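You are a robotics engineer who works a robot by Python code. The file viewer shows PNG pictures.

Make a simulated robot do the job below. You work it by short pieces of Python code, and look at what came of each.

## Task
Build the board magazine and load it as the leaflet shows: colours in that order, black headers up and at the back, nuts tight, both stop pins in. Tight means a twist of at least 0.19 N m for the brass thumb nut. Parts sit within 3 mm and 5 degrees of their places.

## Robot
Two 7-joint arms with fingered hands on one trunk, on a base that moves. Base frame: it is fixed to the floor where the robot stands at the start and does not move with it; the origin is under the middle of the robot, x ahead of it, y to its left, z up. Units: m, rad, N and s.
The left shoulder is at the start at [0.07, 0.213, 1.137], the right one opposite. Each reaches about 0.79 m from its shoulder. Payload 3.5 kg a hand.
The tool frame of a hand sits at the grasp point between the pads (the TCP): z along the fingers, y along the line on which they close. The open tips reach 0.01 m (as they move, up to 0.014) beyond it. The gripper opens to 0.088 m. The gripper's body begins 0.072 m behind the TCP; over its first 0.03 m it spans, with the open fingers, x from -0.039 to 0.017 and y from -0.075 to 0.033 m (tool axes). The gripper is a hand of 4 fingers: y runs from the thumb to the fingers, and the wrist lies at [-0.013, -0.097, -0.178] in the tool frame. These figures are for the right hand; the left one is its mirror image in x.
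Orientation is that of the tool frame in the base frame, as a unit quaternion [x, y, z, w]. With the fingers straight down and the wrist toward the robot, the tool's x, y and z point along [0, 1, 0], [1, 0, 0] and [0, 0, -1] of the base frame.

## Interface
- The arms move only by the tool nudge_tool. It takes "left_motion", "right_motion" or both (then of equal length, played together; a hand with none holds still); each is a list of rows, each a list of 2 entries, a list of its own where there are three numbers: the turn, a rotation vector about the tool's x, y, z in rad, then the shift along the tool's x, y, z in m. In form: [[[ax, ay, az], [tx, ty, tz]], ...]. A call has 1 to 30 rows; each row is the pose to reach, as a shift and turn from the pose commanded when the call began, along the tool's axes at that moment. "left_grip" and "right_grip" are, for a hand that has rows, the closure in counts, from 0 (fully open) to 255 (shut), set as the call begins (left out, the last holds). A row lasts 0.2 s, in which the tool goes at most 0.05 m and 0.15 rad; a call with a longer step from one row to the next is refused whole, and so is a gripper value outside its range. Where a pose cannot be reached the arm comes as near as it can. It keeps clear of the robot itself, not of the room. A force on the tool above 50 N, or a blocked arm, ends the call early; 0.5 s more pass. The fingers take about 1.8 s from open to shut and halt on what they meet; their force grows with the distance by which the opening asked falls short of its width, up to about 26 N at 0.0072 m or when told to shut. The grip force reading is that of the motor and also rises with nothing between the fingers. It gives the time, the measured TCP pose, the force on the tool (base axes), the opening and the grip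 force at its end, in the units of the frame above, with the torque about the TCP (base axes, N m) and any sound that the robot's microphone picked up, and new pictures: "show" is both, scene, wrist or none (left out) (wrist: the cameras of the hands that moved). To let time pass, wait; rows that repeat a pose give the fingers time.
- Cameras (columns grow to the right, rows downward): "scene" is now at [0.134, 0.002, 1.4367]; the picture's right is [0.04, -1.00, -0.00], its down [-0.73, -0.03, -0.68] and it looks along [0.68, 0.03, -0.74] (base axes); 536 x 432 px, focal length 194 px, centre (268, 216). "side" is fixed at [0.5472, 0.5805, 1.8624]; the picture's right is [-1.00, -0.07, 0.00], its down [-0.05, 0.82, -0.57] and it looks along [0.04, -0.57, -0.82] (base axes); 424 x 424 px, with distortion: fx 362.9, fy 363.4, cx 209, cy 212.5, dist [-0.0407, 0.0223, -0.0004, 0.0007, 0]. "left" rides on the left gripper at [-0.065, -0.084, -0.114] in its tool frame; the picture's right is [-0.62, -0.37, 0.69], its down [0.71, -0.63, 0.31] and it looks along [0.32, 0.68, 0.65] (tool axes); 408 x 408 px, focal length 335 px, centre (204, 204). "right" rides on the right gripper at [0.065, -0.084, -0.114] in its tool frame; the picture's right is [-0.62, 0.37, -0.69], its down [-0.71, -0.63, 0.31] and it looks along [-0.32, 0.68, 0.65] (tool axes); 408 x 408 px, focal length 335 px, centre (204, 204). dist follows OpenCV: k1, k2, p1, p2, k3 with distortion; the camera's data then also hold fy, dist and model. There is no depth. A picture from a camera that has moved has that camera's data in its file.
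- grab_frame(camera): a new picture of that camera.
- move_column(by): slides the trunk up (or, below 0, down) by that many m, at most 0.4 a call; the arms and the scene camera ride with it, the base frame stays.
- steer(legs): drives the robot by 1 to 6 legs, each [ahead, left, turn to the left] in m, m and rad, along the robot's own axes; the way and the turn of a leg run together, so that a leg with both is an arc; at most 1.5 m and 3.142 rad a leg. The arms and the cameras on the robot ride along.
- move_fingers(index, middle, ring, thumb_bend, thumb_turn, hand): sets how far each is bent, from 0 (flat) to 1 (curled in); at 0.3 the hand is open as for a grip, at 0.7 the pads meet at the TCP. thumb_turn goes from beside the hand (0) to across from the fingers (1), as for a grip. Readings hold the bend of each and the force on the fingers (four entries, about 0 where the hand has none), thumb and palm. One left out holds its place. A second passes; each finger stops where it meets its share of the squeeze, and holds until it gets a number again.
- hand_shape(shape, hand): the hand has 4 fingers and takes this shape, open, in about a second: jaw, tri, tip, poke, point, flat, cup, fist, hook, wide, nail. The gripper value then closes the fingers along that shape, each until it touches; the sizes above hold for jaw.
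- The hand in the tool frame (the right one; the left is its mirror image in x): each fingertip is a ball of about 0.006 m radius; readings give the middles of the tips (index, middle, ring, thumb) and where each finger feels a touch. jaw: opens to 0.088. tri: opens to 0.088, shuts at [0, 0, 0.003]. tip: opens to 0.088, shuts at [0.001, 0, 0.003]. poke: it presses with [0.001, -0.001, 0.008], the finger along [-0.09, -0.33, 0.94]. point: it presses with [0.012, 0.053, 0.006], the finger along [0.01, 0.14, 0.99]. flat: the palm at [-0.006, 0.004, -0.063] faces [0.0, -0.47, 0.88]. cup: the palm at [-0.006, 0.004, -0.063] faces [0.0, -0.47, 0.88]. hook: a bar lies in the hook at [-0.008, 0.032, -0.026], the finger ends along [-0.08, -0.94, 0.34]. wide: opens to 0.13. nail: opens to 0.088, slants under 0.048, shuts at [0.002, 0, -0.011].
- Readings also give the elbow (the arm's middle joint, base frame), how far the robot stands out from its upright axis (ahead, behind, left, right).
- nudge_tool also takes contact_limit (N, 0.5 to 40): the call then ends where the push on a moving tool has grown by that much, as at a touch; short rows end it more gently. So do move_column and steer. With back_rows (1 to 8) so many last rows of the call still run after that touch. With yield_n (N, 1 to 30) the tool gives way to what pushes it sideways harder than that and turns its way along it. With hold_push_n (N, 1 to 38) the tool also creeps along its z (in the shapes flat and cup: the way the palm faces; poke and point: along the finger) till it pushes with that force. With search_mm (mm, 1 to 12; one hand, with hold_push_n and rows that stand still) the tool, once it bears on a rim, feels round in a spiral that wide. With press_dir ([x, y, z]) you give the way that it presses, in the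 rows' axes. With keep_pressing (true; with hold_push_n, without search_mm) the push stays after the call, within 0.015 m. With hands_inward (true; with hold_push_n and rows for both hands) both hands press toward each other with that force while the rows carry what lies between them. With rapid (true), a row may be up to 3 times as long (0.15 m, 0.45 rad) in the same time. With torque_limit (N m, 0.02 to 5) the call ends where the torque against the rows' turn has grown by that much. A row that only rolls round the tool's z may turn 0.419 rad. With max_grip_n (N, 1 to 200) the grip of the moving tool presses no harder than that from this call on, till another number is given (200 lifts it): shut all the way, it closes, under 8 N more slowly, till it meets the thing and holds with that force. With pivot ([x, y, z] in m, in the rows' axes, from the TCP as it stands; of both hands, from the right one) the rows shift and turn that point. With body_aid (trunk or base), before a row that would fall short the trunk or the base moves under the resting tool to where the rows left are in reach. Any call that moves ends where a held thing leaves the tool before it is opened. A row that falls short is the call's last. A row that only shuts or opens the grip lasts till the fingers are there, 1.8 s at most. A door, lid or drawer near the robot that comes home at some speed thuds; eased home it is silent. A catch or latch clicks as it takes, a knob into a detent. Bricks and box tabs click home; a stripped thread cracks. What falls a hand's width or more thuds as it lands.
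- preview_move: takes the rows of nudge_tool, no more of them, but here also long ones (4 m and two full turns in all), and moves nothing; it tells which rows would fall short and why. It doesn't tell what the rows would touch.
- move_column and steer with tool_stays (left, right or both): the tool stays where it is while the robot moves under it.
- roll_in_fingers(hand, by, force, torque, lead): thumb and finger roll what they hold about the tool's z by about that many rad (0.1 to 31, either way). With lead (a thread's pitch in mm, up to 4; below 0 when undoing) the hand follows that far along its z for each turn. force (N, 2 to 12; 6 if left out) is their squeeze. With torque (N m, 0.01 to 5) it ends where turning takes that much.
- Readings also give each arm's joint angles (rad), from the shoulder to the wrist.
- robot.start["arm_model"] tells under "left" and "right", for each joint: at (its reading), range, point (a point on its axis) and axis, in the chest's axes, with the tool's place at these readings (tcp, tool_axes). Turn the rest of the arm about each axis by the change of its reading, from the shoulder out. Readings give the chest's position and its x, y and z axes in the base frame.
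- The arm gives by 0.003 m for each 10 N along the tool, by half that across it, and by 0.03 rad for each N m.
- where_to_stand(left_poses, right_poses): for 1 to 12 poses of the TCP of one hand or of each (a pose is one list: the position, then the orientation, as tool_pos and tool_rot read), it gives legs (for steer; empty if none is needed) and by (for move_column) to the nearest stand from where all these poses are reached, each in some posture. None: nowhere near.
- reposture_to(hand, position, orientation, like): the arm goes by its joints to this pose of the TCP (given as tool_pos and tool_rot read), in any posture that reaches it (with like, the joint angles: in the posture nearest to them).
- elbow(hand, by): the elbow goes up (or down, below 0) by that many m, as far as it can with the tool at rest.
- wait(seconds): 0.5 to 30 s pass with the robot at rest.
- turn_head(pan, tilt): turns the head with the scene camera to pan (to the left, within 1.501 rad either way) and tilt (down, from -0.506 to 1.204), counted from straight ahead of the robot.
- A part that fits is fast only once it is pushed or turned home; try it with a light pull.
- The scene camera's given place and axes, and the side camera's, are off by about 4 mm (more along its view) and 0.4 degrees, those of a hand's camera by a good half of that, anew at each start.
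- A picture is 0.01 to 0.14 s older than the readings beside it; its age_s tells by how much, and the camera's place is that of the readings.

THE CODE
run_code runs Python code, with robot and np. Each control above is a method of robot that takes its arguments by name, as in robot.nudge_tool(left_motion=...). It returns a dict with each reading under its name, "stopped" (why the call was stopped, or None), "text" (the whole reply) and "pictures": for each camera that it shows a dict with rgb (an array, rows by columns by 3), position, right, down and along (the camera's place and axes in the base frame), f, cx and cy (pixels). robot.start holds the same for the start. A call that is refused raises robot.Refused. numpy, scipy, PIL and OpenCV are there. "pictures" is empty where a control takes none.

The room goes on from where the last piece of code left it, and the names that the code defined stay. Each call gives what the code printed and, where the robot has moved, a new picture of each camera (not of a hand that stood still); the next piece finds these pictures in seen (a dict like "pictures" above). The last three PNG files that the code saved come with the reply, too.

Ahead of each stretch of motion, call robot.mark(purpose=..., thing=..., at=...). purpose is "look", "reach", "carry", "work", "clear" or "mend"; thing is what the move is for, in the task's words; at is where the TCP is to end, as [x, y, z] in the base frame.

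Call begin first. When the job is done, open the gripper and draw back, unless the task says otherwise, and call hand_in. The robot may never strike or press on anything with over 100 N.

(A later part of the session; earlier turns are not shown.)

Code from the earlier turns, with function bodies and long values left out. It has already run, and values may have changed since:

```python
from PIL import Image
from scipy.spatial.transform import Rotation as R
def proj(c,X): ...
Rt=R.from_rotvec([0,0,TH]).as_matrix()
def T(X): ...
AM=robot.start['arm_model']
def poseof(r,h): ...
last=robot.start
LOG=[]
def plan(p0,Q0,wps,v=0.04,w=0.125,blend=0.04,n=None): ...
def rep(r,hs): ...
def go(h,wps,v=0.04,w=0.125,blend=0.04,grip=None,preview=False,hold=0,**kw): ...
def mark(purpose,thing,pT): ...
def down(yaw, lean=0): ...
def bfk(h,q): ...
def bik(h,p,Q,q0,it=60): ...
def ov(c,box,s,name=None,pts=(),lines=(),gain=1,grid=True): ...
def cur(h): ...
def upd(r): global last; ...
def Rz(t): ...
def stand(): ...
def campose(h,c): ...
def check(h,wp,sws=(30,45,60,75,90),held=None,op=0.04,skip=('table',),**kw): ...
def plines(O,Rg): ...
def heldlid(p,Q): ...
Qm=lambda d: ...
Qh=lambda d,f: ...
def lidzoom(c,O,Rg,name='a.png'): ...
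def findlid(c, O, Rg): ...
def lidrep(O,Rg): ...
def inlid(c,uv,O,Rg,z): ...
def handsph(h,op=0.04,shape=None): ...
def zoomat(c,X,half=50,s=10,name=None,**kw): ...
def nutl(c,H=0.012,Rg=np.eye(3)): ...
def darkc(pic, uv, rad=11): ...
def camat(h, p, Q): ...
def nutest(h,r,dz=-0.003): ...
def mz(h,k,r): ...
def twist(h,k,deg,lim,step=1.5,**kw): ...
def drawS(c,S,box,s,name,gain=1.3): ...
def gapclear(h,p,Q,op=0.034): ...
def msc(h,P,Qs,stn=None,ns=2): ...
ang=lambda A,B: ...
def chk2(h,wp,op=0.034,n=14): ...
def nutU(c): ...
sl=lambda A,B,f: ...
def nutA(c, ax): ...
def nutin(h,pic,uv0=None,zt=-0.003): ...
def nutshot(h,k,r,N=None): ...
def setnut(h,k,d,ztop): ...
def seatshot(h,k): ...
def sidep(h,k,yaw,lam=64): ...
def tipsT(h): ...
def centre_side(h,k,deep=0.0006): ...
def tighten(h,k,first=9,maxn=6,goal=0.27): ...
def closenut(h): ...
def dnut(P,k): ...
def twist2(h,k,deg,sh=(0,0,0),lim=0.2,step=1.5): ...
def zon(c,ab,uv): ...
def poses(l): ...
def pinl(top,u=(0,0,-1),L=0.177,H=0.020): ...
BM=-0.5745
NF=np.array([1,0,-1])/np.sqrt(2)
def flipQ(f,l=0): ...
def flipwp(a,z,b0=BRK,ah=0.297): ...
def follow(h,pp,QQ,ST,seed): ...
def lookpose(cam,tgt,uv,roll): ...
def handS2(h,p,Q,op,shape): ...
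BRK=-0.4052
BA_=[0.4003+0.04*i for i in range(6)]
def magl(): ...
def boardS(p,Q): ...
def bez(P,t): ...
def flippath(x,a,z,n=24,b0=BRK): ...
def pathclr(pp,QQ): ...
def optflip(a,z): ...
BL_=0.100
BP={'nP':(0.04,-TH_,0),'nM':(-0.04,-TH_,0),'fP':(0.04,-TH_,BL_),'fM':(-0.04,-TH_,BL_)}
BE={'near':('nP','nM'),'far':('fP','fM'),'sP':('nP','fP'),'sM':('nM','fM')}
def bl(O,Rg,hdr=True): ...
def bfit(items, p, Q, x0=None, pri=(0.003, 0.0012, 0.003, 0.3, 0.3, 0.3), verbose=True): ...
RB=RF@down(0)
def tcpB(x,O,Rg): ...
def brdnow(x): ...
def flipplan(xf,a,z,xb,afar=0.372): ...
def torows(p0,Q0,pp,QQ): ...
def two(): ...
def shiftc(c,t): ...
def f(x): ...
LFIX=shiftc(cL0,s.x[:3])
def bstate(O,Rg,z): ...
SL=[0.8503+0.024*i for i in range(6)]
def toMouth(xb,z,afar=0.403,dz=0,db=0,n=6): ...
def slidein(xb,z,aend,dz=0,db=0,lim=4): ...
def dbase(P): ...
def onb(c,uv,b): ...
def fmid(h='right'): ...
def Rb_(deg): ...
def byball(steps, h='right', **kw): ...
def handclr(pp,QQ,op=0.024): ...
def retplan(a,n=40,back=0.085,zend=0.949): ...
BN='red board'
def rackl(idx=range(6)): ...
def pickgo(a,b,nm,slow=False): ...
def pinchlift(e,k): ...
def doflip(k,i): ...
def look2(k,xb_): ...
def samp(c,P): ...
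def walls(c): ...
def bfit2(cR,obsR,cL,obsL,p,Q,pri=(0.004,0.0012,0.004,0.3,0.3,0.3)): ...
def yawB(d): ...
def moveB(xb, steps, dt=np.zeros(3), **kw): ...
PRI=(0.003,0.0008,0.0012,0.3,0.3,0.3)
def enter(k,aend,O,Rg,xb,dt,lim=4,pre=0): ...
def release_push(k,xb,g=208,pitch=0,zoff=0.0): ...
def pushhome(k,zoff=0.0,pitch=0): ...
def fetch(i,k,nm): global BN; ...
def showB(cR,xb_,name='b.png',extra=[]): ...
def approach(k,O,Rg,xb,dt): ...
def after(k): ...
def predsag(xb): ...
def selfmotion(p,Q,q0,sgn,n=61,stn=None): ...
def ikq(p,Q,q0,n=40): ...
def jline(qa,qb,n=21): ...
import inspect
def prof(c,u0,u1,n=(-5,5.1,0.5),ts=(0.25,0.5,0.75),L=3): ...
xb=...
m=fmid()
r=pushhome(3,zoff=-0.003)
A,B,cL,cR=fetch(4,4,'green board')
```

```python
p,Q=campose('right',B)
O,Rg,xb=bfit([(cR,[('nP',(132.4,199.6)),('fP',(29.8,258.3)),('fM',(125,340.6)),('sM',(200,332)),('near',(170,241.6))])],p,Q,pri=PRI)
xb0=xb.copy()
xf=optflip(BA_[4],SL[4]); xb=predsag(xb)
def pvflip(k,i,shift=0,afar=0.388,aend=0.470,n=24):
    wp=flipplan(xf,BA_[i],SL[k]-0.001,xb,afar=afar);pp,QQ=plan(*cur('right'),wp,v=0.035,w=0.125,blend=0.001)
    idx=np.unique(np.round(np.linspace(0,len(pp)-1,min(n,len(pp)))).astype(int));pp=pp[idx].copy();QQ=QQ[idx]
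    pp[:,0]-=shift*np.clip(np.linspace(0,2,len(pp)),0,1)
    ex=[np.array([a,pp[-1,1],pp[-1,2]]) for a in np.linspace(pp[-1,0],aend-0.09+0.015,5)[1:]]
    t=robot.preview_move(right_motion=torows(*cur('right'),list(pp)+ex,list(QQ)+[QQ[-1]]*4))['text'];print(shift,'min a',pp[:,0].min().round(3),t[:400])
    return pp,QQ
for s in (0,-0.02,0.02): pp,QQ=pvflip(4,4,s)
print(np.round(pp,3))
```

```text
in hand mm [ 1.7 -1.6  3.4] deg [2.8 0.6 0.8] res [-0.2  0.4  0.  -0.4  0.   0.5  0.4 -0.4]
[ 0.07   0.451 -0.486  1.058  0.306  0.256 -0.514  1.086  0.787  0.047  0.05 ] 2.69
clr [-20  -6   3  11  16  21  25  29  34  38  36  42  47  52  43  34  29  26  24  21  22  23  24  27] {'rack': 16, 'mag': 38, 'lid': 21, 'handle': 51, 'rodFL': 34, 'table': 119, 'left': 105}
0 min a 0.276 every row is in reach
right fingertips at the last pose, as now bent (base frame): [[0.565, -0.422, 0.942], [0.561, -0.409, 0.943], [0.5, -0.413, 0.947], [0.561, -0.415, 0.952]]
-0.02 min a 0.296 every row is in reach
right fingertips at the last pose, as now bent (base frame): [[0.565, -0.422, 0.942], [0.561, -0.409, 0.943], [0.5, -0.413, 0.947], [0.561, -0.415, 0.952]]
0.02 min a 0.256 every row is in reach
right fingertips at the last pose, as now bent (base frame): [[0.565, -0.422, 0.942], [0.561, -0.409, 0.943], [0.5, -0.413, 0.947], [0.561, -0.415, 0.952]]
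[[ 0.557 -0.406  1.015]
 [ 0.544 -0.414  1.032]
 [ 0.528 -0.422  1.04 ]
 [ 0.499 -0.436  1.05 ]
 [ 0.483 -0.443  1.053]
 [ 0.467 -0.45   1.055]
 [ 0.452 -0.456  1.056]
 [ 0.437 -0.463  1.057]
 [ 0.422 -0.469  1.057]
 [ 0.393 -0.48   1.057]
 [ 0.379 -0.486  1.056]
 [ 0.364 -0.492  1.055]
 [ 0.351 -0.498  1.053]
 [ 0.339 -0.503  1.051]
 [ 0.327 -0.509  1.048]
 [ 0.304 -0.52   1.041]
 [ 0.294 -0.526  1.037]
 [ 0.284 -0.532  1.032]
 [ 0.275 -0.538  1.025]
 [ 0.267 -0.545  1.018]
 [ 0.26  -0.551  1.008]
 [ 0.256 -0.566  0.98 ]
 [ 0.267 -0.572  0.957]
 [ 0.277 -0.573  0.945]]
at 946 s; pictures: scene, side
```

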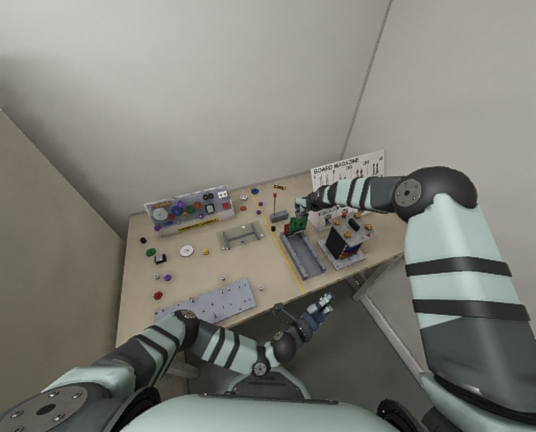

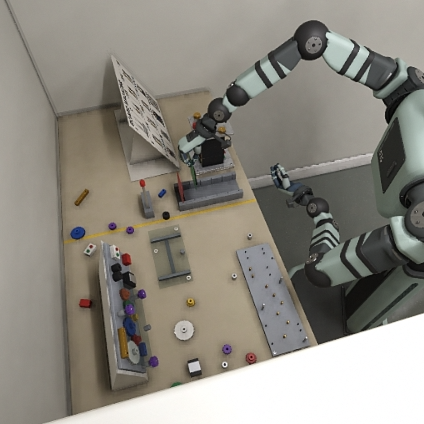

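```python
xf4=xf.copy()
xf3=optflip(BA_[3],SL[3])
pp3,QQ3=flippath(xf3,BA_[3],SL[3],n=24)
pp3=pp3+np.linspace(0,1,24)[:,None]**2*np.array([0.018,0,0])
ex=[np.array([a,pp3[-1,1],pp3[-1,2]]) for a in np.linspace(pp3[-1,0],0.395,5)[1:]]
print(robot.preview_move(right_motion=torows(*cur('right'),list(pp3)+ex,list(QQ3)+[QQ3[-1]]*4))['text'][:500])
print(np.round(pp3[12:],3))
stn=stand();Rc=Rz(stn[2]);c_=stn[[0,1,3]]
def track(pp,QQ,q0,kn=0.0,qr=None,Wt=None):
    q=np.array(q0,float)[None].copy();out=[];el=[];lo,hi=AM['right']['_rg'].T
    for p,Q in zip(pp,QQ):
        pc=((p-c_)@Rc)[None];Qc=(Rc.T@Q)[None]
        for j in range(8):
            pp_,QQ_,pts,axs=bfk('right',q);e=np.c_[pc-pp_,0.3*R.from_matrix(Qc@QQ_.transpose(0,2,1)).as_rotvec()][0]
            J=np.concatenate([np.cross(axs,pp_[:,None]-pts),0.3*axs],2)[0].T;Ji=J.T@np.linalg.inv(J@J.T+1e-5*np.eye(6))
            dq=Ji@e
            if kn: dq=dq+(np.eye(7)-Ji@J)@(kn*((lo+hi)/2 if qr is None else qr)-kn*q[0])
            q=np.clip(q+np.clip(dq,-0.1,0.1),lo,hi)
        out.append(q[0].copy());el.append(Rc@pts[0,3]+c_)
    return np.array(out),np.array(el)
for k,i,q0 in [(0,2,[2.19,0.25,0.32,1.73,0.08,0.08,-0.57]),(1,1,[2.3,0.18,0.16,1.9,-0.06,0.18,-0.51]),(2,0,[2.36,0.23,0.09,2.05,-0.12,0.24,-0.58]),(3,3,[2.14,0.09,0.22,1.53,-0.02,-0.04,-0.43]),(4,4,last['right_joint angles'])]:
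    x_={3:xf3,4:xf4}.get(k);x_=optflip(BA_[i],SL[k]) if x_ is None else x_
    pp,QQ=flippath(x_,BA_[i],SL[k],n=120);pp=pp+np.linspace(0,1,120)[:,None]**2*np.array([0.018*(k>0),0,0])
    for kn in (0,0.001,0.003):
        qs,el=track(pp,QQ,q0,kn);print(k,kn,np.round(qs[-1],2),'max q2',qs[:,1].max().round(2),'max q1',qs[:,0].max().round(2),np.round(el[-1],3))
```

```text
[ 0.061  0.421 -0.47   1.116  0.282  0.16  -0.342  0.975  0.733  0.001  0.   ] 2.66
clr [-20  -7   3  12  18  23  25  26  26  25  27  35  39  29  26  27  34  24  30  37  42  43  40  38] {'rack': 18, 'mag': 38, 'lid': 24, 'handle': 77, 'rodFL': 53, 'table': 95, 'left': 26}
every row is in reach
right fingertips at the last pose, as now bent (base frame): [[0.566, -0.424, 0.919], [0.561, -0.411, 0.919], [0.501, -0.414, 0.926], [0.562, -0.417, 0.929]]
[[ 0.327 -0.44   1.018]
 [ 0.31  -0.448  1.006]
 [ 0.296 -0.457  0.994]
 [ 0.285 -0.469  0.982]
 [ 0.278 -0.482  0.969]
 [ 0.275 -0.497  0.958]
 [ 0.275 -0.514  0.948]
 [ 0.278 -0.53   0.939]
 [ 0.283 -0.546  0.932]
 [ 0.289 -0.56   0.926]
 [ 0.294 -0.571  0.923]
 [ 0.298 -0.574  0.922]]
[ 0.06   0.368 -0.439  1.121  0.306  0.236 -0.466  0.978  0.783  0.002  0.001] 2.59
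clr [-20  -7   3  12  18  23  25  26  25  25  28  31  33  32  24  25  28  32  35  38  29  20  14  12] {'rack': 18, 'mag': 12, 'lid': 25, 'handle': 83, 'rodFL': 45, 'table': 23, 'left': 49}
0 0 [ 1.35  1.16  0.45  1.58 -0.68  0.05  1.49] max q2 1.49 max q1 2.48 [-0.01  -0.557  1.207]
0 0.001 [ 1.31  1.18  0.52  1.59 -0.64  0.04  1.46] max q2 1.52 max q1 2.49 [-0.017 -0.557  1.205]
0 0.003 [ 1.26  1.21  0.61  1.59 -0.6   0.02  1.43] max q2 1.56 max q1 2.44 [-0.026 -0.556  1.203]
[ 0.057  0.35  -0.48   1.143  0.293  0.243 -0.476  0.914  0.768  0.     0.003] 2.41
clr [-20  -7   3  13  19  23  24  25  29  33  37  36  32  27  24  29  28  32  34  37  38  38  35  34] {'rack': 19, 'mag': 28, 'lid': 24, 'handle': 81, 'rodFL': 46, 'table': 47, 'left': 47}
1 0 [ 1.49  1.18  0.41  1.65 -0.59  0.06  1.49] max q2 1.32 max q1 2.49 [-0.012 -0.56   1.225]
1 0.001 [ 1.44  1.22  0.5   1.66 -0.54  0.05  1.45] max q2 1.36 max q1 2.49 [-0.021 -0.559  1.221]
1 0.003 [ 1.38  1.25  0.61  1.66 -0.49  0.04  1.42] max q2 1.41 max q1 2.48 [-0.031 -0.558  1.218]
[ 0.084  0.274 -0.502  1.     0.307  0.287 -0.552  0.919  0.79   0.     0.   ] 2.16
clr [-20  -5   3   8  15  20  25  28  29  28  27  25  30  27  27  25  26  28  30  32  35  36  38  38] {'rack': 15, 'mag': 25, 'lid': 27, 'handle': 71, 'rodFL': 48, 'table': 71, 'left': 52}
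2 0 [ 1.64  1.25  0.36  1.74 -0.49  0.06  1.45] max q2 1.29 max q1 2.46 [-0.031 -0.561  1.241]
2 0.001 [ 1.58  1.29  0.47  1.74 -0.44  0.04  1.42] max q2 1.33 max q1 2.47 [-0.041 -0.56   1.236]
2 0.003 [ 1.5   1.33  0.59  1.75 -0.39  0.03  1.39] max q2 1.37 max q1 2.46 [-0.05  -0.558  1.231]
3 0 [ 2.84  1.81 -0.29  1.83  0.15  0.02  1.12] max q2 1.81 max q1 2.84 [-0.126 -0.527  1.178]
3 0.001 [ 2.78  1.87 -0.18  1.83  0.23  0.03  1.08] max q2 1.87 max q1 2.78 [-0.132 -0.52   1.165]
3 0.003 [ 1.78  1.36  0.37  1.82 -0.34  0.04  1.4 ] max q2 1.44 max q1 2.69 [-0.059 -0.558  1.25 ]
4 0 [ 2.97  1.65 -0.51  1.89  0.03  0.03  1.25] max q2 1.65 max q1 2.97 [-0.115 -0.541  1.221]
4 0.001 [ 2.76  1.7  -0.24  1.89  0.11  0.03  1.21] max q2 1.7 max q1 2.96 [-0.123 -0.536  1.208]
4 0.003 [ 1.83  1.49  0.5   1.89 -0.14  0.03  1.33] max q2 1.84 max q1 2.59 [-0.093 -0.551  1.246]
at 946 s; pictures: scene, side
```

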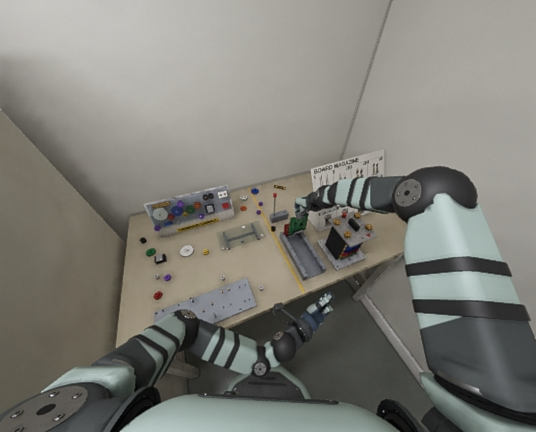

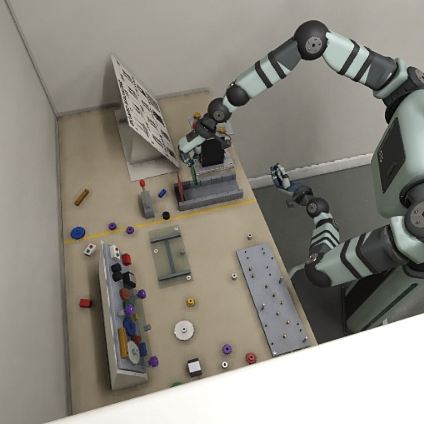

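```python
xf5=optflip(BA_[5],SL[5])
q_now=np.array(last['right_joint angles']);ql=np.array(last['left_joint angles']);pl,Ql=cur('left');st0=stand()
def evalstand(stn):
    global Rc,c_
    p,Q=cur('right');q=q_now
    for s in np.linspace(0,1,8):
        s_=st0+(stn-st0)*s;Rc=Rz(s_[2]);c_=s_[[0,1,3]];q=track([p],[Q],q,0.001)[0][-1]
    out=[]
    for k,i,x_ in ((4,4,xf4),(5,5,xf5)):
        pp,QQ=flippath(x_,BA_[i],SL[k],n=80)
        if i==5:
            qs,_=track(np.linspace(p,[BA_[5],BRK,0.917],10),[down(0)]*10,q,0.001);out.append('pick q4 %.2f'%qs[-1,3]);q=qs[-1]
        qs,el=track(pp,QQ,q,0.001);out.append('k%d maxq2 %.2f maxq1 %.2f end %s'%(k,qs[:,1].max(),qs[:,0].max(),np.round(qs[-1],2)))
    M,Qs,Ps=follow('left',[pl],[Ql],[stn],ql);out.append('left m %.2f'%M[0,0])
    print(np.round(stn-st0,3),*out,sep=' | ')
for d in ([-0.04,0,0],[-0.06,0,0],[-0.08,0,0],[0,0,-0.15],[0,0,-0.25],[-0.03,0,-0.15],[-0.04,0,-0.1],[-0.05,0.02,0],[-0.04,0.04,0],[-0.04,-0.04,0]):
    evalstand(st0+np.r_[d,0])
print(LFIX.keys())
```

```text
[ 0.073  0.505 -0.473  1.043  0.296  0.337 -0.469  1.114  0.771  0.026  0.05 ] 2.7
clr [-13  -6   3  10  16  20  24  29  35  42  39  31  33  39  44  48  40  29  29  21  16  11  11  10] {'rack': 16, 'mag': 38, 'lid': 10, 'handle': 34, 'rodFL': 29, 'table': 122, 'left': 123}
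[-0.04  0.    0.    0.  ] | k4 maxq2 1.74 maxq1 2.45 end [ 1.96  1.3   0.25  1.85 -0.3   0.07  1.47] | pick q4 0.19 | k5 maxq2 2.57 maxq1 2.44 end [-1.15  2.57 -2.09  0.03 -1.47 -0.09  3.  ] | left m 0.58
[-0.06  0.    0.    0.  ] | k4 maxq2 1.54 maxq1 2.26 end [ 1.82  1.29  0.44  1.81 -0.24  0.08  1.49] | pick q4 0.25 | k5 maxq2 0.90 maxq1 2.97 end [ 0.83 -0.39 -1.75  1.87 -0.15  1.8  -1.82] | left m 0.60
[-0.08  0.    0.    0.  ] | k4 maxq2 1.44 maxq1 2.14 end [ 1.73  1.24  0.56  1.77 -0.21  0.09  1.52] | pick q4 0.15 | k5 maxq2 1.40 maxq1 2.06 end [ 1.8   1.32  0.62  1.83 -0.08  0.09  1.49] | left m 0.62
[ 0.    0.   -0.15  0.  ] | k4 maxq2 1.44 maxq1 2.21 end [ 1.78  1.23  0.49  1.84 -0.23  0.04  1.42] | pick q4 0.12 | k5 maxq2 0.40 maxq1 2.97 end [ 1.16 -0.39 -1.16  1.85  0.92  1.94 -1.34] | left m 0.51
[ 0.    0.   -0.25  0.  ] | k4 maxq2 1.24 maxq1 2.07 end [ 1.65  1.1   0.68  1.78 -0.17  0.03  1.44] | pick q4 0.10 | k5 maxq2 1.21 maxq1 2.02 end [ 1.72  1.15  0.7   1.84 -0.08  0.03  1.45] | left m 0.41
[-0.03  0.   -0.15  0.  ] | k4 maxq2 1.32 maxq1 2.10 end [ 1.68  1.16  0.63  1.79 -0.19  0.06  1.47] | pick q4 0.28 | k5 maxq2 1.28 maxq1 2.04 end [ 1.76  1.22  0.65  1.85 -0.09  0.06  1.46] | left m 0.56
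[-0.04  0.   -0.1   0.  ] | k4 maxq2 1.38 maxq1 2.13 end [ 1.71  1.21  0.58  1.8  -0.2   0.07  1.47] | pick q4 0.25 | k5 maxq2 0.60 maxq1 2.97 end [ 0.72 -0.4  -2.    1.84 -0.47  1.81 -1.99] | left m 0.63
[-0.05  0.02  0.    0.  ] | k4 maxq2 1.60 maxq1 2.32 end [ 1.87  1.3   0.38  1.76 -0.25  0.01  1.49] | pick q4 0.18 | k5 maxq2 1.53 maxq1 2.17 end [ 1.92  1.42  0.5   1.82 -0.06  0.    1.43] | left m 0.53
[-0.04  0.04  0.    0.  ] | k4 maxq2 1.66 maxq1 2.39 end [ 1.91  1.31  0.32  1.71 -0.27 -0.06  1.5 ] | pick q4 0.25 | k5 maxq2 0.50 maxq1 2.97 end [ 0.96 -0.25 -1.49  1.76  0.32  1.85 -1.57] | left m 0.46
[-0.04 -0.04  0.    0.  ] | k4 maxq2 1.88 maxq1 2.85 end [ 2.85  1.88 -0.2   1.98  0.28  0.2   1.13] | pick q4 0.20 | k5 maxq2 1.59 maxq1 2.00 end [ 1.76  1.49  0.66  2.04 -0.04  0.19  1.36] | left m 0.69
dict_keys(['position', 'right', 'down', 'along', 'f', 'cx', 'cy', 'age_s', 'rgb'])
at 946 s; pictures: none, as the robot has not moved
```

```python
stn=stand();Rc=Rz(stn[2]);c_=stn[[0,1,3]]
def elb(p,Q,q0,by):
    q=np.array(q0,float)[None].copy();pc=((p-c_)@Rc)[None];Qc=(Rc.T@Q)[None];z0=None;lo,hi=AM['right']['_rg'].T
    for it in range(400):
        for j in range(3):
            pp_,QQ_,pts,axs=bfk('right',q);e=np.c_[pc-pp_,0.3*R.from_matrix(Qc@QQ_.transpose(0,2,1)).as_rotvec()][0]
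            J=np.concatenate([np.cross(axs,pp_[:,None]-pts),0.3*axs],2)[0].T;q=q+np.clip(np.linalg.pinv(J,rcond=1e-3)@e,-0.1,0.1)
        z=pts[0,3,2];z0=z if z0 is None else z0
        if z-z0<by or (q[0]<lo+0.05).any() or (q[0]>hi-0.05).any(): break
        nv=np.linalg.svd(J)[2][-1];dz=(bfk('right',q+0.01*nv)[2][0,3,2]-z);q=q-0.01*nv*np.sign(dz)
    return q[0],Rc@pts[0,3]+c_
p,Q=cur('right')
for k,i,x_ in ((4,4,xf4),(5,5,xf5)):
    q0=track(np.linspace(p,[BA_[i],BRK,1.0],5),[down(0)]*5,q_now,0.001)[0][-1]
    for by in (-0.02,-0.04,-0.07,-0.1,-0.14):
        q1,e=elb(np.array([BA_[i],BRK,1.0]),down(0),q0,by)
        pp,QQ=flippath(x_,BA_[i],SL[k],n=80);pp=pp+np.linspace(0,1,80)[:,None]**2*np.array([0.018*(k<5),0,0])
        for kn in (0.001,):
            qs,el=track(pp,QQ,q1,kn);print(k,by,np.round(q1,2),np.round(e,2),'-> maxq2 %.2f maxq1 %.2f minq5 %.2f'%(qs[:,1].max(),qs[:,0].max(),qs[:,4].min()),np.round(qs[-1],2),np.round(el[-1],2))
    pe,Qe=tcpB(xb,[0.388-0.018*(k==5)-BL_,BM,SL[k]+0.001],RB)
    for like in ([1.8,1.3,0.3,1.85,-0.4,0.07,1.35],[1.4,1.2,0.7,1.85,-0.6,0.07,1.35]):
        qe,_=ikq(pe,Qe,like)
        pp,QQ=flippath(x_,BA_[i],SL[k],n=24);qs,_=track(pp,QQ,q0,0.001)
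        for j in (0,5,10):
            pj,Qj=jline(qs[j],qe);D=pathclr(pj,Qj);print('  jline from',j,np.round(qe,2),np.round(np.min(list(D.values()),0)*1000).astype(int))
```

```text
4 -0.02 [ 1.93  0.23  0.61  1.26  0.31 -0.13 -0.72] [ 0.22 -0.43  1.34] -> maxq2 1.85 maxq1 2.24 minq5 -0.23 [ 2.06  1.42  0.2   1.89 -0.23  0.04  1.38] [-0.08 -0.55  1.26]
4 -0.04 [ 1.85  0.32  0.83  1.24  0.48 -0.08 -0.89] [ 0.21 -0.44  1.32] -> maxq2 1.78 maxq1 2.02 minq5 -0.13 [ 1.81  1.5   0.52  1.89 -0.13  0.03  1.33] [-0.09 -0.55  1.25]
4 -0.07 [ 1.73  0.39  1.13  1.2   0.68  0.01 -1.09] [ 0.21 -0.46  1.29] -> maxq2 1.74 maxq1 1.85 minq5 -0.10 [ 1.58  1.52  0.77  1.89 -0.1   0.03  1.32] [-0.1  -0.55  1.24]
4 -0.1 [ 1.59  0.43  1.41  1.16  0.83  0.13 -1.26] [ 0.2  -0.47  1.26] -> maxq2 1.72 maxq1 1.69 minq5 -0.08 [ 1.39  1.52  0.98  1.89 -0.08  0.03  1.31] [-0.1  -0.55  1.24]
4 -0.14 [ 1.41  0.42  1.8   1.11  0.99  0.32 -1.49] [ 0.2  -0.47  1.22] -> maxq2 1.71 maxq1 1.50 minq5 -0.07 [ 1.14  1.53  1.24  1.89 -0.07  0.03  1.3 ] [-0.1  -0.55  1.24]
  jline from 0 [ 1.94  1.43  0.27  1.86 -0.31 -0.02  1.39] [-20 -25 -29 -26 -22 -18 -18 -27 -35 -34 -31 -22 -10 -20 -20 -31 -33 -28 -13   3  19]
  jline from 5 [ 1.94  1.43  0.27  1.86 -0.31 -0.02  1.39] [ 21  14   9   4   1  -1  -2 -10 -15 -12 -13 -13  -9 -12  -8 -14 -18 -23 -14   3  19]
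  jline from 10 [ 1.94  1.43  0.27  1.86 -0.31 -0.02  1.39] [ 36  31  25  20  16  12   7   2   1   0   0   0  -4 -10  -4  -9 -12 -13  -3   8  19]
  jline from 0 [ 1.71  1.48  0.57  1.86 -0.22 -0.03  1.35] [-20 -29 -36 -42 -43 -43 -43 -44 -41 -36 -33 -28 -22 -15  -6 -13 -24 -33 -18   0  19]
  jline from 5 [ 1.71  1.48  0.57  1.86 -0.22 -0.03  1.35] [ 21  11   3  -3  -7 -10 -11 -12 -18 -14 -18 -18  -5  -5  -7 -11 -23 -28 -18   1  19]
  jline from 10 [ 1.71  1.48  0.57  1.86 -0.22 -0.03  1.35] [ 36  30  23  16  11   6   3  -5  -4  -8  -8  -5  -7  -5  -6  -8 -14 -17  -6   7  19]
5 -0.02 [ 1.8   0.15  0.72  0.96  0.4  -0.25 -0.82] [ 0.24 -0.41  1.31] -> maxq2 1.78 maxq1 2.00 minq5 0.09 [1.86 1.68 0.65 1.98 0.09 0.02 1.25] [-0.14 -0.53  1.23]
5 -0.04 [ 1.72  0.2   1.    0.91  0.6  -0.17 -1.05] [ 0.24 -0.42  1.29] -> maxq2 1.74 maxq1 1.85 minq5 0.05 [1.63 1.65 0.85 1.98 0.05 0.02 1.27] [-0.13 -0.54  1.24]
5 -0.07 [ 1.58  0.24  1.4   0.82  0.82  0.   -1.37] [ 0.24 -0.42  1.26] -> maxq2 1.72 maxq1 1.67 minq5 0.01 [1.33 1.64 1.12 1.98 0.01 0.02 1.29] [-0.13 -0.54  1.25]
5 -0.1 [ 1.43  0.23  1.84  0.73  0.96  0.25 -1.67] [ 0.24 -0.42  1.23] -> maxq2 1.71 maxq1 1.50 minq5 -0.01 [ 1.02  1.63  1.41  1.98 -0.01  0.02  1.3 ] [-0.13 -0.54  1.25]
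5 -0.14 [ 1.25  0.17  2.42  0.7   1.    0.66 -2.07] [ 0.23 -0.41  1.19] -> maxq2 1.73 maxq1 1.31 minq5 -0.05 [ 0.53  1.63  1.88  1.98 -0.05  0.02  1.31] [-0.12 -0.54  1.26]
  jline from 0 [ 2.12  1.62 -0.02  2.02 -0.08 -0.14  1.1 ] [-13 -24 -24  -2 -13 -40 -47 -40 -28 -13  -3  14  24  24  30  35  37  41  37  22   7]
  jline from 5 [ 2.12  1.62 -0.02  2.02 -0.08 -0.14  1.1 ] [ 20  14  14   7   1 -12 -17 -19 -12 -10   3  12  22  30  36  42  46  38  27  17   7]
  jline from 10 [ 2.12  1.62 -0.02  2.02 -0.08 -0.14  1.1 ] [39 25 12  7  1 -3 -4  1 -2  3  6  6 14 23 33 35 28 22 17 12  7]
  jline from 0 [ 1.79  1.66  0.66  1.95 -0.02 -0.05  1.27] [-13 -26 -32 -36 -37 -28 -25 -44 -47 -50 -31 -29 -17 -21 -23 -22 -26 -12   4   4  10]
  jline from 5 [ 1.79  1.66  0.66  1.95 -0.02 -0.05  1.27] [ 20  10   2  -5 -10 -13 -13 -15 -24 -24 -19 -14 -11 -10 -13 -17 -16 -15  -2  -3  10]
  jline from 10 [ 1.79  1.66  0.66  1.95 -0.02 -0.05  1.27] [39 28 19 11  3  2 -4 -3 -4 -8 -7 -4 -1 -2 -3 -7 -9 -7 -8 -5 10]
at 946 s; pictures: none, as the robot has not moved
```

```python
xf=xf4
q1,e=elb(*cur('right'),q_now,-0.08)
wp=flipplan(xf,BA_[4],SL[4]-0.001,xb,afar=0.388);pp,QQ=plan(*cur('right'),wp,v=0.012,w=0.04,blend=0.001)
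pp=np.r_[pp,pp[-1]+np.linspace(0,0.1,20)[:,None]*[1,0,0]];QQ=np.r_[QQ,[QQ[-1]]*20]
for kn in (0,0.001,0.002):
    qs,el=track(pp,QQ,q1,kn);print(kn,np.round(qs.min(0),2),np.round(qs.max(0),2),np.round(qs[-21],2),np.round(qs[-1],2),el[:,2].min())
assert qs[:,0].max()<2.3
mark('carry',BN,pp[-21])
r=upd(robot.elbow(hand='right',by=-0.08));rep(r,['right']);print(T(r['right_elbow']))
doflip(4,4);A,B,cL,cR=look2(4,xb)
```

```text
0 [ 1.2   0.41  1.13  1.2  -0.16 -0.09 -1.13] [1.74 1.71 1.53 2.04 0.86 0.05 1.45] [ 1.2   1.52  1.13  1.86 -0.16 -0.03  1.31] [ 1.26  1.24  1.19  1.66 -0.07  0.04  1.45] 1.2133810826255913
0.001 [ 1.5   0.41  0.79  1.2  -0.2  -0.09 -1.13] [1.78 1.73 1.3  2.04 0.8  0.04 1.54] [ 1.51  1.5   0.79  1.86 -0.19 -0.03  1.33] [ 1.5   1.19  0.85  1.66 -0.19  0.04  1.54] 1.232462182299676
0.002 [ 1.56  0.41  0.64  1.21 -0.24 -0.09 -1.12] [1.87 1.75 1.21 2.04 0.76 0.05 1.57] [ 1.65  1.49  0.64  1.86 -0.21 -0.03  1.34] [ 1.56  1.16  0.75  1.66 -0.23  0.05  1.57] 1.237061346547549
right t947.7 T [ 0.5605 -0.4064  1.    ] F [0.2 0.5 0.5] M [0.   0.01 0.  ] w 0.0 gf 11.1 ff [4.7, 5.4, 0.0, 0.1, 10.2, 0.1] q [ 1.73  0.4   1.16  1.24  0.7   0.05 -1.08] stopped: None
    right_touch: [[0.0075, -0.0009, 0.0023], [-0.0056, -0.0022, 0.0022], -, [-0.0003, -0.0029, 0.0026]]
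[ 0.207  -0.4648  1.2931]
28 [-6  8 15 20 23 26 29 32 35 39 35 34 36 40 43 45 50 48 43 36 32 28 24 20 13  8 11 19]
every row is in reach
right fingertips at the last pose, as now bent (base frame): [[0.472, -0.453, 0.943], [0.468, -0.44, 0.944], [0.407, -0.444, 0.948], [0.468, -0.446, 0.953]]
Traceback (most recent call last):
  File "code285", line 10, in <module>
    doflip(4,4);A,B,cL,cR=look2(4,xb)
    ~~~~~~^^^^^
  File "code247", line 5, in doflip
    assert c[3:-2].min()>0.012 and 'every row is in reach' in t
           ^^^^^^^^^^^^^^^^^^^^^^^^^^^^^^^^^^^^^^^^^^^^^^^^^^^^
AssertionError
at 948 s; pictures: scene, side
```

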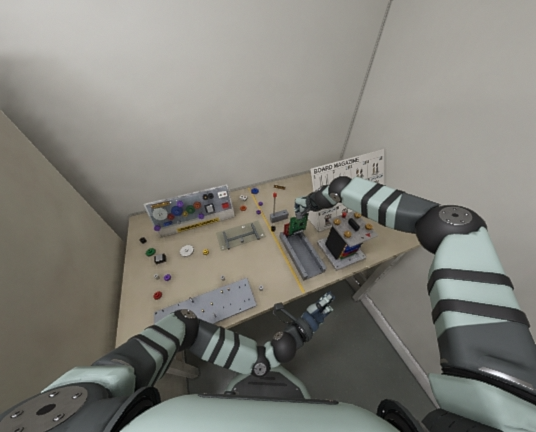

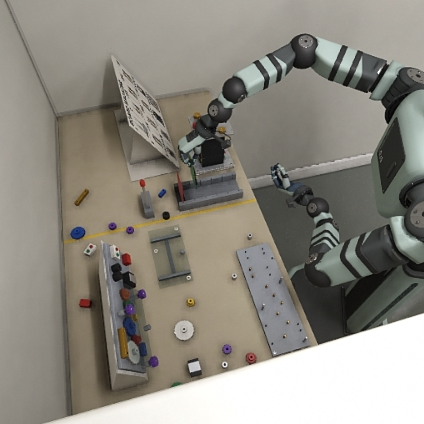

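```python
def doflip(k,i,afar=0.372):
    wp=flipplan(xf,BA_[i],SL[k]-0.001,xb,afar=afar)
    pp,QQ=plan(*cur('right'),wp,v=0.035,w=0.125,blend=0.001);D=pathclr(pp,QQ);c=np.min(list(D.values()),0);print(len(pp),np.round(c*1000).astype(int))
    p2,Q2=plan(*cur('right'),wp,v=0.012,w=0.04,blend=0.001);p2=np.r_[p2,p2[-1]+np.linspace(0,0.11,20)[:,None]*[1,0,0]];Q2=np.r_[Q2,[Q2[-1]]*20]
    qs,el=track(p2,Q2,last['right_joint angles'],0.0015);print(np.round(qs.min(0),2),np.round(qs.max(0),2),np.round(qs[-21],2),np.round(qs[-1],2))
    t=robot.preview_move(right_motion=torows(*cur('right'),pp[-30:],QQ[-30:]))['text'];print(t)
    assert c[3:-2].min()>0.012 and 'every row is in reach' in t and qs[:,0].max()<2.4
    mark('carry',BN,pp[-1])
    r=go('right',wp,v=0.035,blend=0.001,hold=int(len(pp)<30));print(r['right_fingertips']);return r
doflip(4,4);A,B,cL,cR=look2(4,xb)
```

```text
28 [-6  8 15 19 23 26 29 32 35 38 35 35 38 42 44 48 53 50 44 37 35 30 28 27 22 21 21 23]
[ 1.58  0.4   0.62  1.21 -0.25 -0.09 -1.09] [1.86 1.79 1.17 2.05 0.74 0.05 1.56] [ 1.68  1.55  0.62  1.88 -0.19 -0.05  1.3 ] [ 1.58  1.17  0.72  1.67 -0.25  0.05  1.56]
every row is in reach
right fingertips at the last pose, as now bent (base frame): [[0.457, -0.458, 0.943], [0.452, -0.445, 0.944], [0.392, -0.449, 0.948], [0.453, -0.452, 0.953]]
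right t954.5 T [ 0.2824 -0.5743  0.9473] F [-0.2  0.1 -0.4] M [-0.01  0.03  0.01] w 0.0 gf 11.3 ff [5.2, 5.5, 0.0, 0.0, 10.4, 0.0] q [ 1.39  1.57  0.92  1.92 -0.16 -0.03  1.29] stopped: None
    right_touch: [[0.0077, 0.0002, 0.0025], [-0.0055, -0.0017, 0.0031], -, [0.0003, -0.0028, 0.0021]] | right joints allow a turn about the tool's z of: [1.222, -2.793]
    err mm [1.2 0.9 1.6] deg [ 0.1   0.17 -0.06]
[[0.0079, 0.0033, 0.003], [-0.0056, 0.0024, 0.0031], [-0.0217, -0.0044, -0.0552], [0.001, -0.0078, 0.0016]]
box (259, 169, 363, 273) scale 9.5
at 955 s; pictures: scene, right, side, b.png, a.png
```

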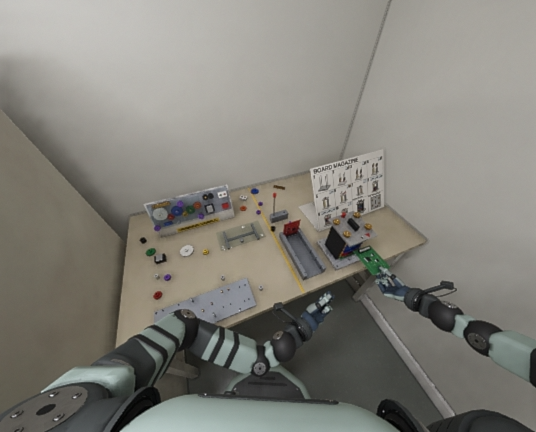

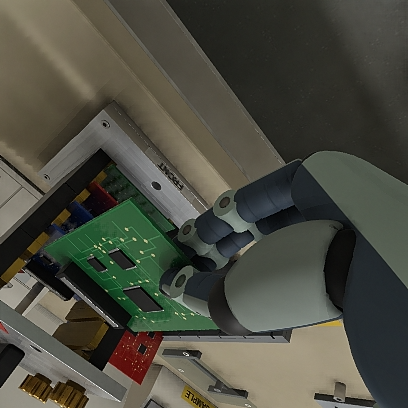

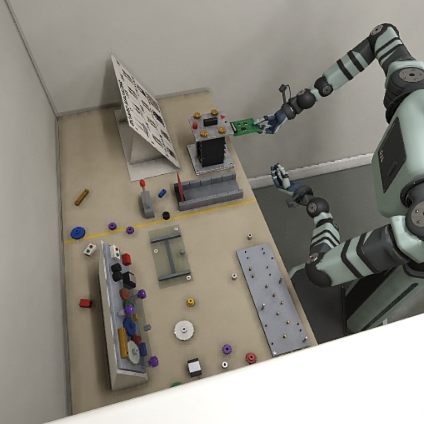

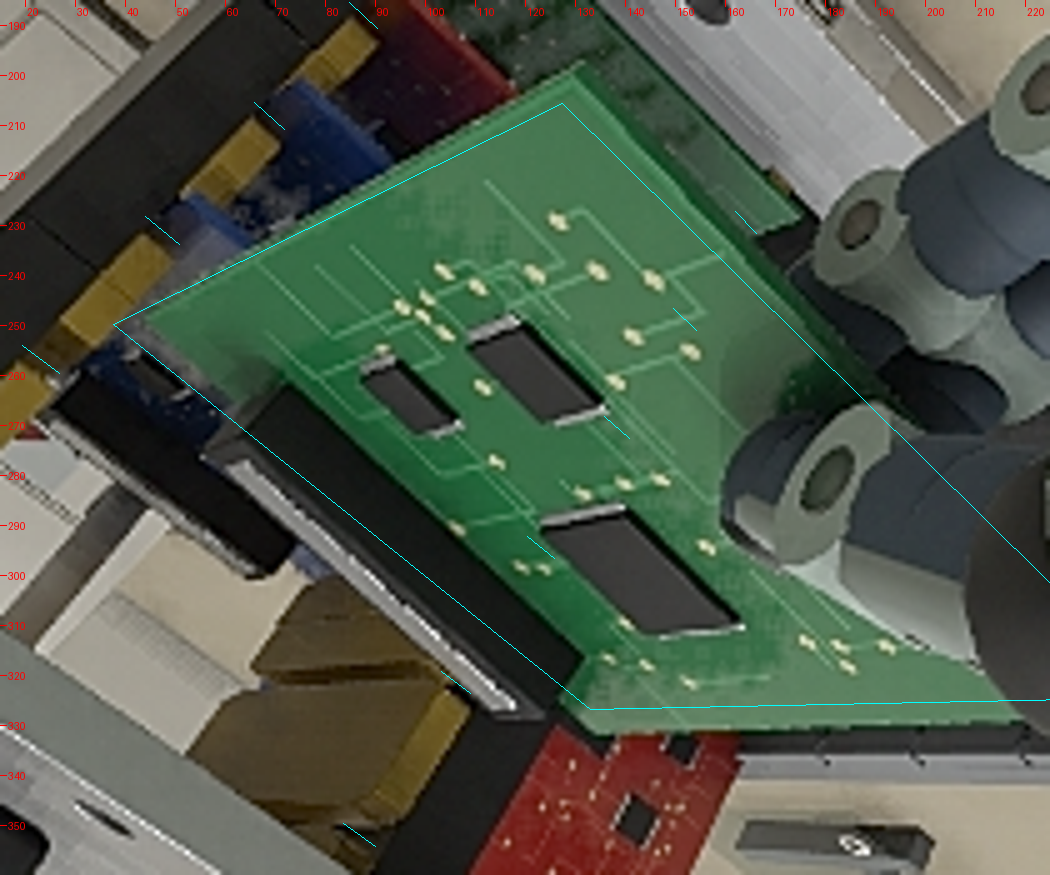

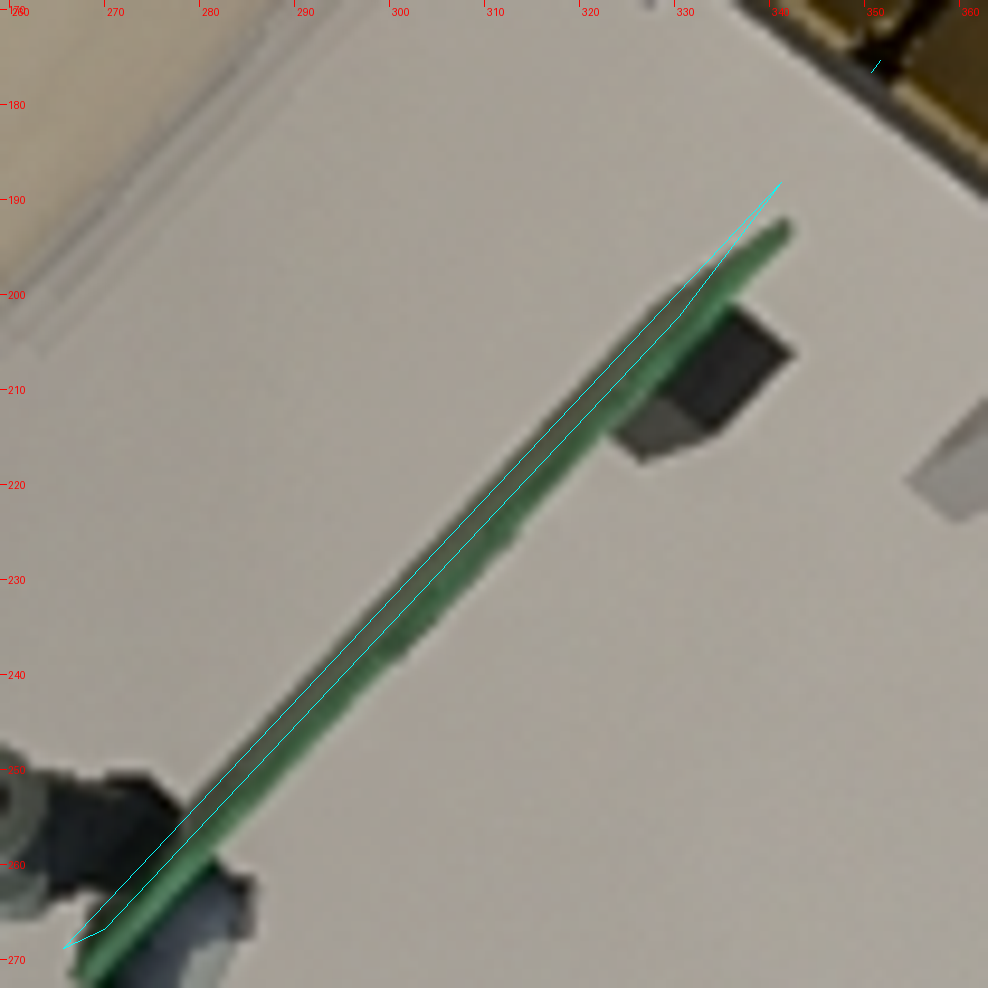

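```python
def corners(c,uvs,r=14,s=12,name='c.png',gain=1.2):
    ims=[ov(c,(int(u)-r,int(v)-r,int(u)+r,int(v)+r),s,gain=gain) for u,v in uvs];w=ims[0].width;n=min(3,len(ims));im=Image.new('RGB',(w*n,w*((len(ims)+n-1)//n)))
    for i,x in enumerate(ims): im.paste(x,(w*(i%n),w*(i//n)))
    im.save(name)
corners(cR,[(130,200),(42,248),(133,330),(172,245),(200,328),(85,223)],name='b.png')
corners(cL,[(340,195),(300,235),(270,268)],name='a.png')
```

```text
at 955 s; pictures: b.png, a.png
```

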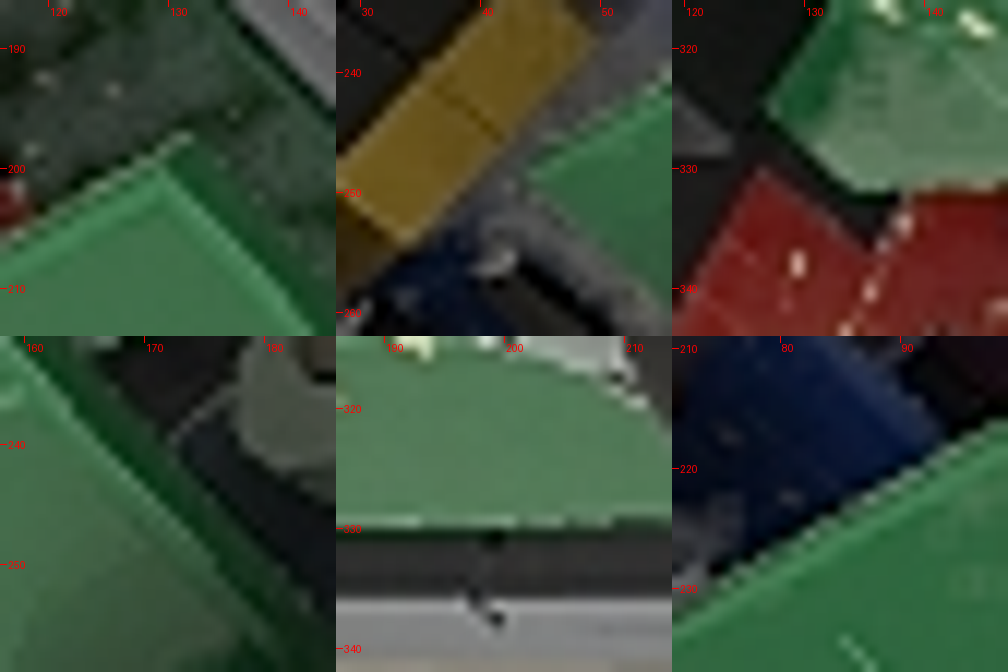

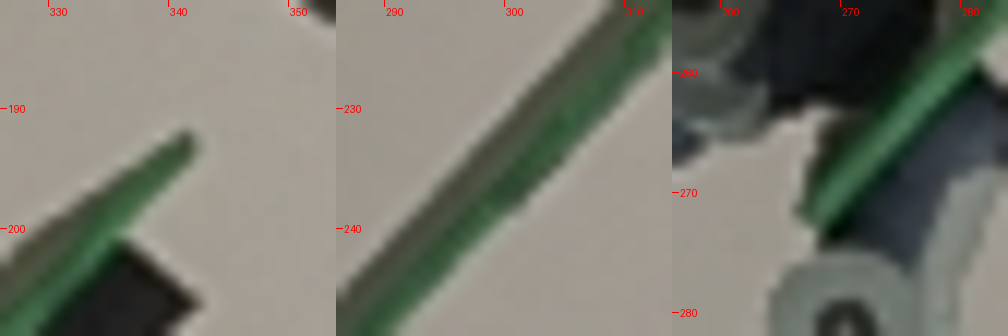

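```python
BP.update({'nPb':(0.04,0.001,0),'fPb':(0.04,0.001,0.1),'nMb':(-0.04,0.001,0),'fMb':(-0.04,0.001,0.1)});BE.update({'sPb':('nPb','fPb'),'sMb':('nMb','fMb')})
oR=[('nP',(129.3,199.8)),('fP',(43.2,249.3)),('fM',(133,332)),('sM',(200,330.2)),('near',(172,245.6))]
p,Q=campose('right',B)
O,Rg,xb,dt=bfit2(cR,oR,cL,[('fM',(342.8,193.3)),('nM',(268.2,273.3)),('sM',(295,243.7)),('sPb',(300,229.6))],p,Q,pri=PRI);bstate(O,Rg,SL[4])
fr=O+Rg@[0,0,BL_]
assert abs(fr[1]-BM)<0.01 and abs(fr[2]-SL[4])<0.01
r=approach(4,O,Rg,xb,dt)
A,B,cL,cR=look2(4,xb)
O,Rg=brdnow(xb);uv=[proj(cL,(O+dt+Rg@np.array(BP[k]))@Rt.T) for k in ('fM','nM')];print(uv)
corners(cL,[uv[0],(uv[0]+uv[1])/2,uv[1]],name='c.png')
```

```text
in hand mm [ 2.2 -1.8  2.9] deg [-2.7 -0.7  2.1] shift [-0.5 -1.5  1. ] res [ 0.1 -0.1 -0.4 -0.7  0.6  0.4 -0.   0.3  0.6 -0.5 -0.8 -0.   0.2  0.2] walls {1: 4, -1: 13} [0.3, -0.3]
far centre [ 0.3722 -0.5735  0.9498] off b,z mm [1.  3.5] near off [-1.4  3.5] rot err deg (a,b,z) [4.2 0.  1.4]
right t955.9 T [ 0.3141 -0.5694  0.9451] F [0.  0.1 0.3] M [-0.01  0.    0.01] w 0.0 gf 10.9 ff [5.1, 5.6, 0.0, 0.0, 10.4, 0.0] q [ 1.38  1.47  0.94  1.94 -0.21  0.17  1.3 ] stopped: None
    right_touch: [[0.0076, 0.0002, 0.0032], [-0.006, -0.001, 0.0028], -, [0.0002, -0.0026, 0.0017]] | right joints allow a turn about the tool's z of: [1.396, -2.793]
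box (278, 144, 382, 248) scale 9.5
[array([364.0428, 161.1602]), array([288.1576, 241.4979])]
at 956 s; pictures: scene, right, side, b.png, a.png, c.png
```

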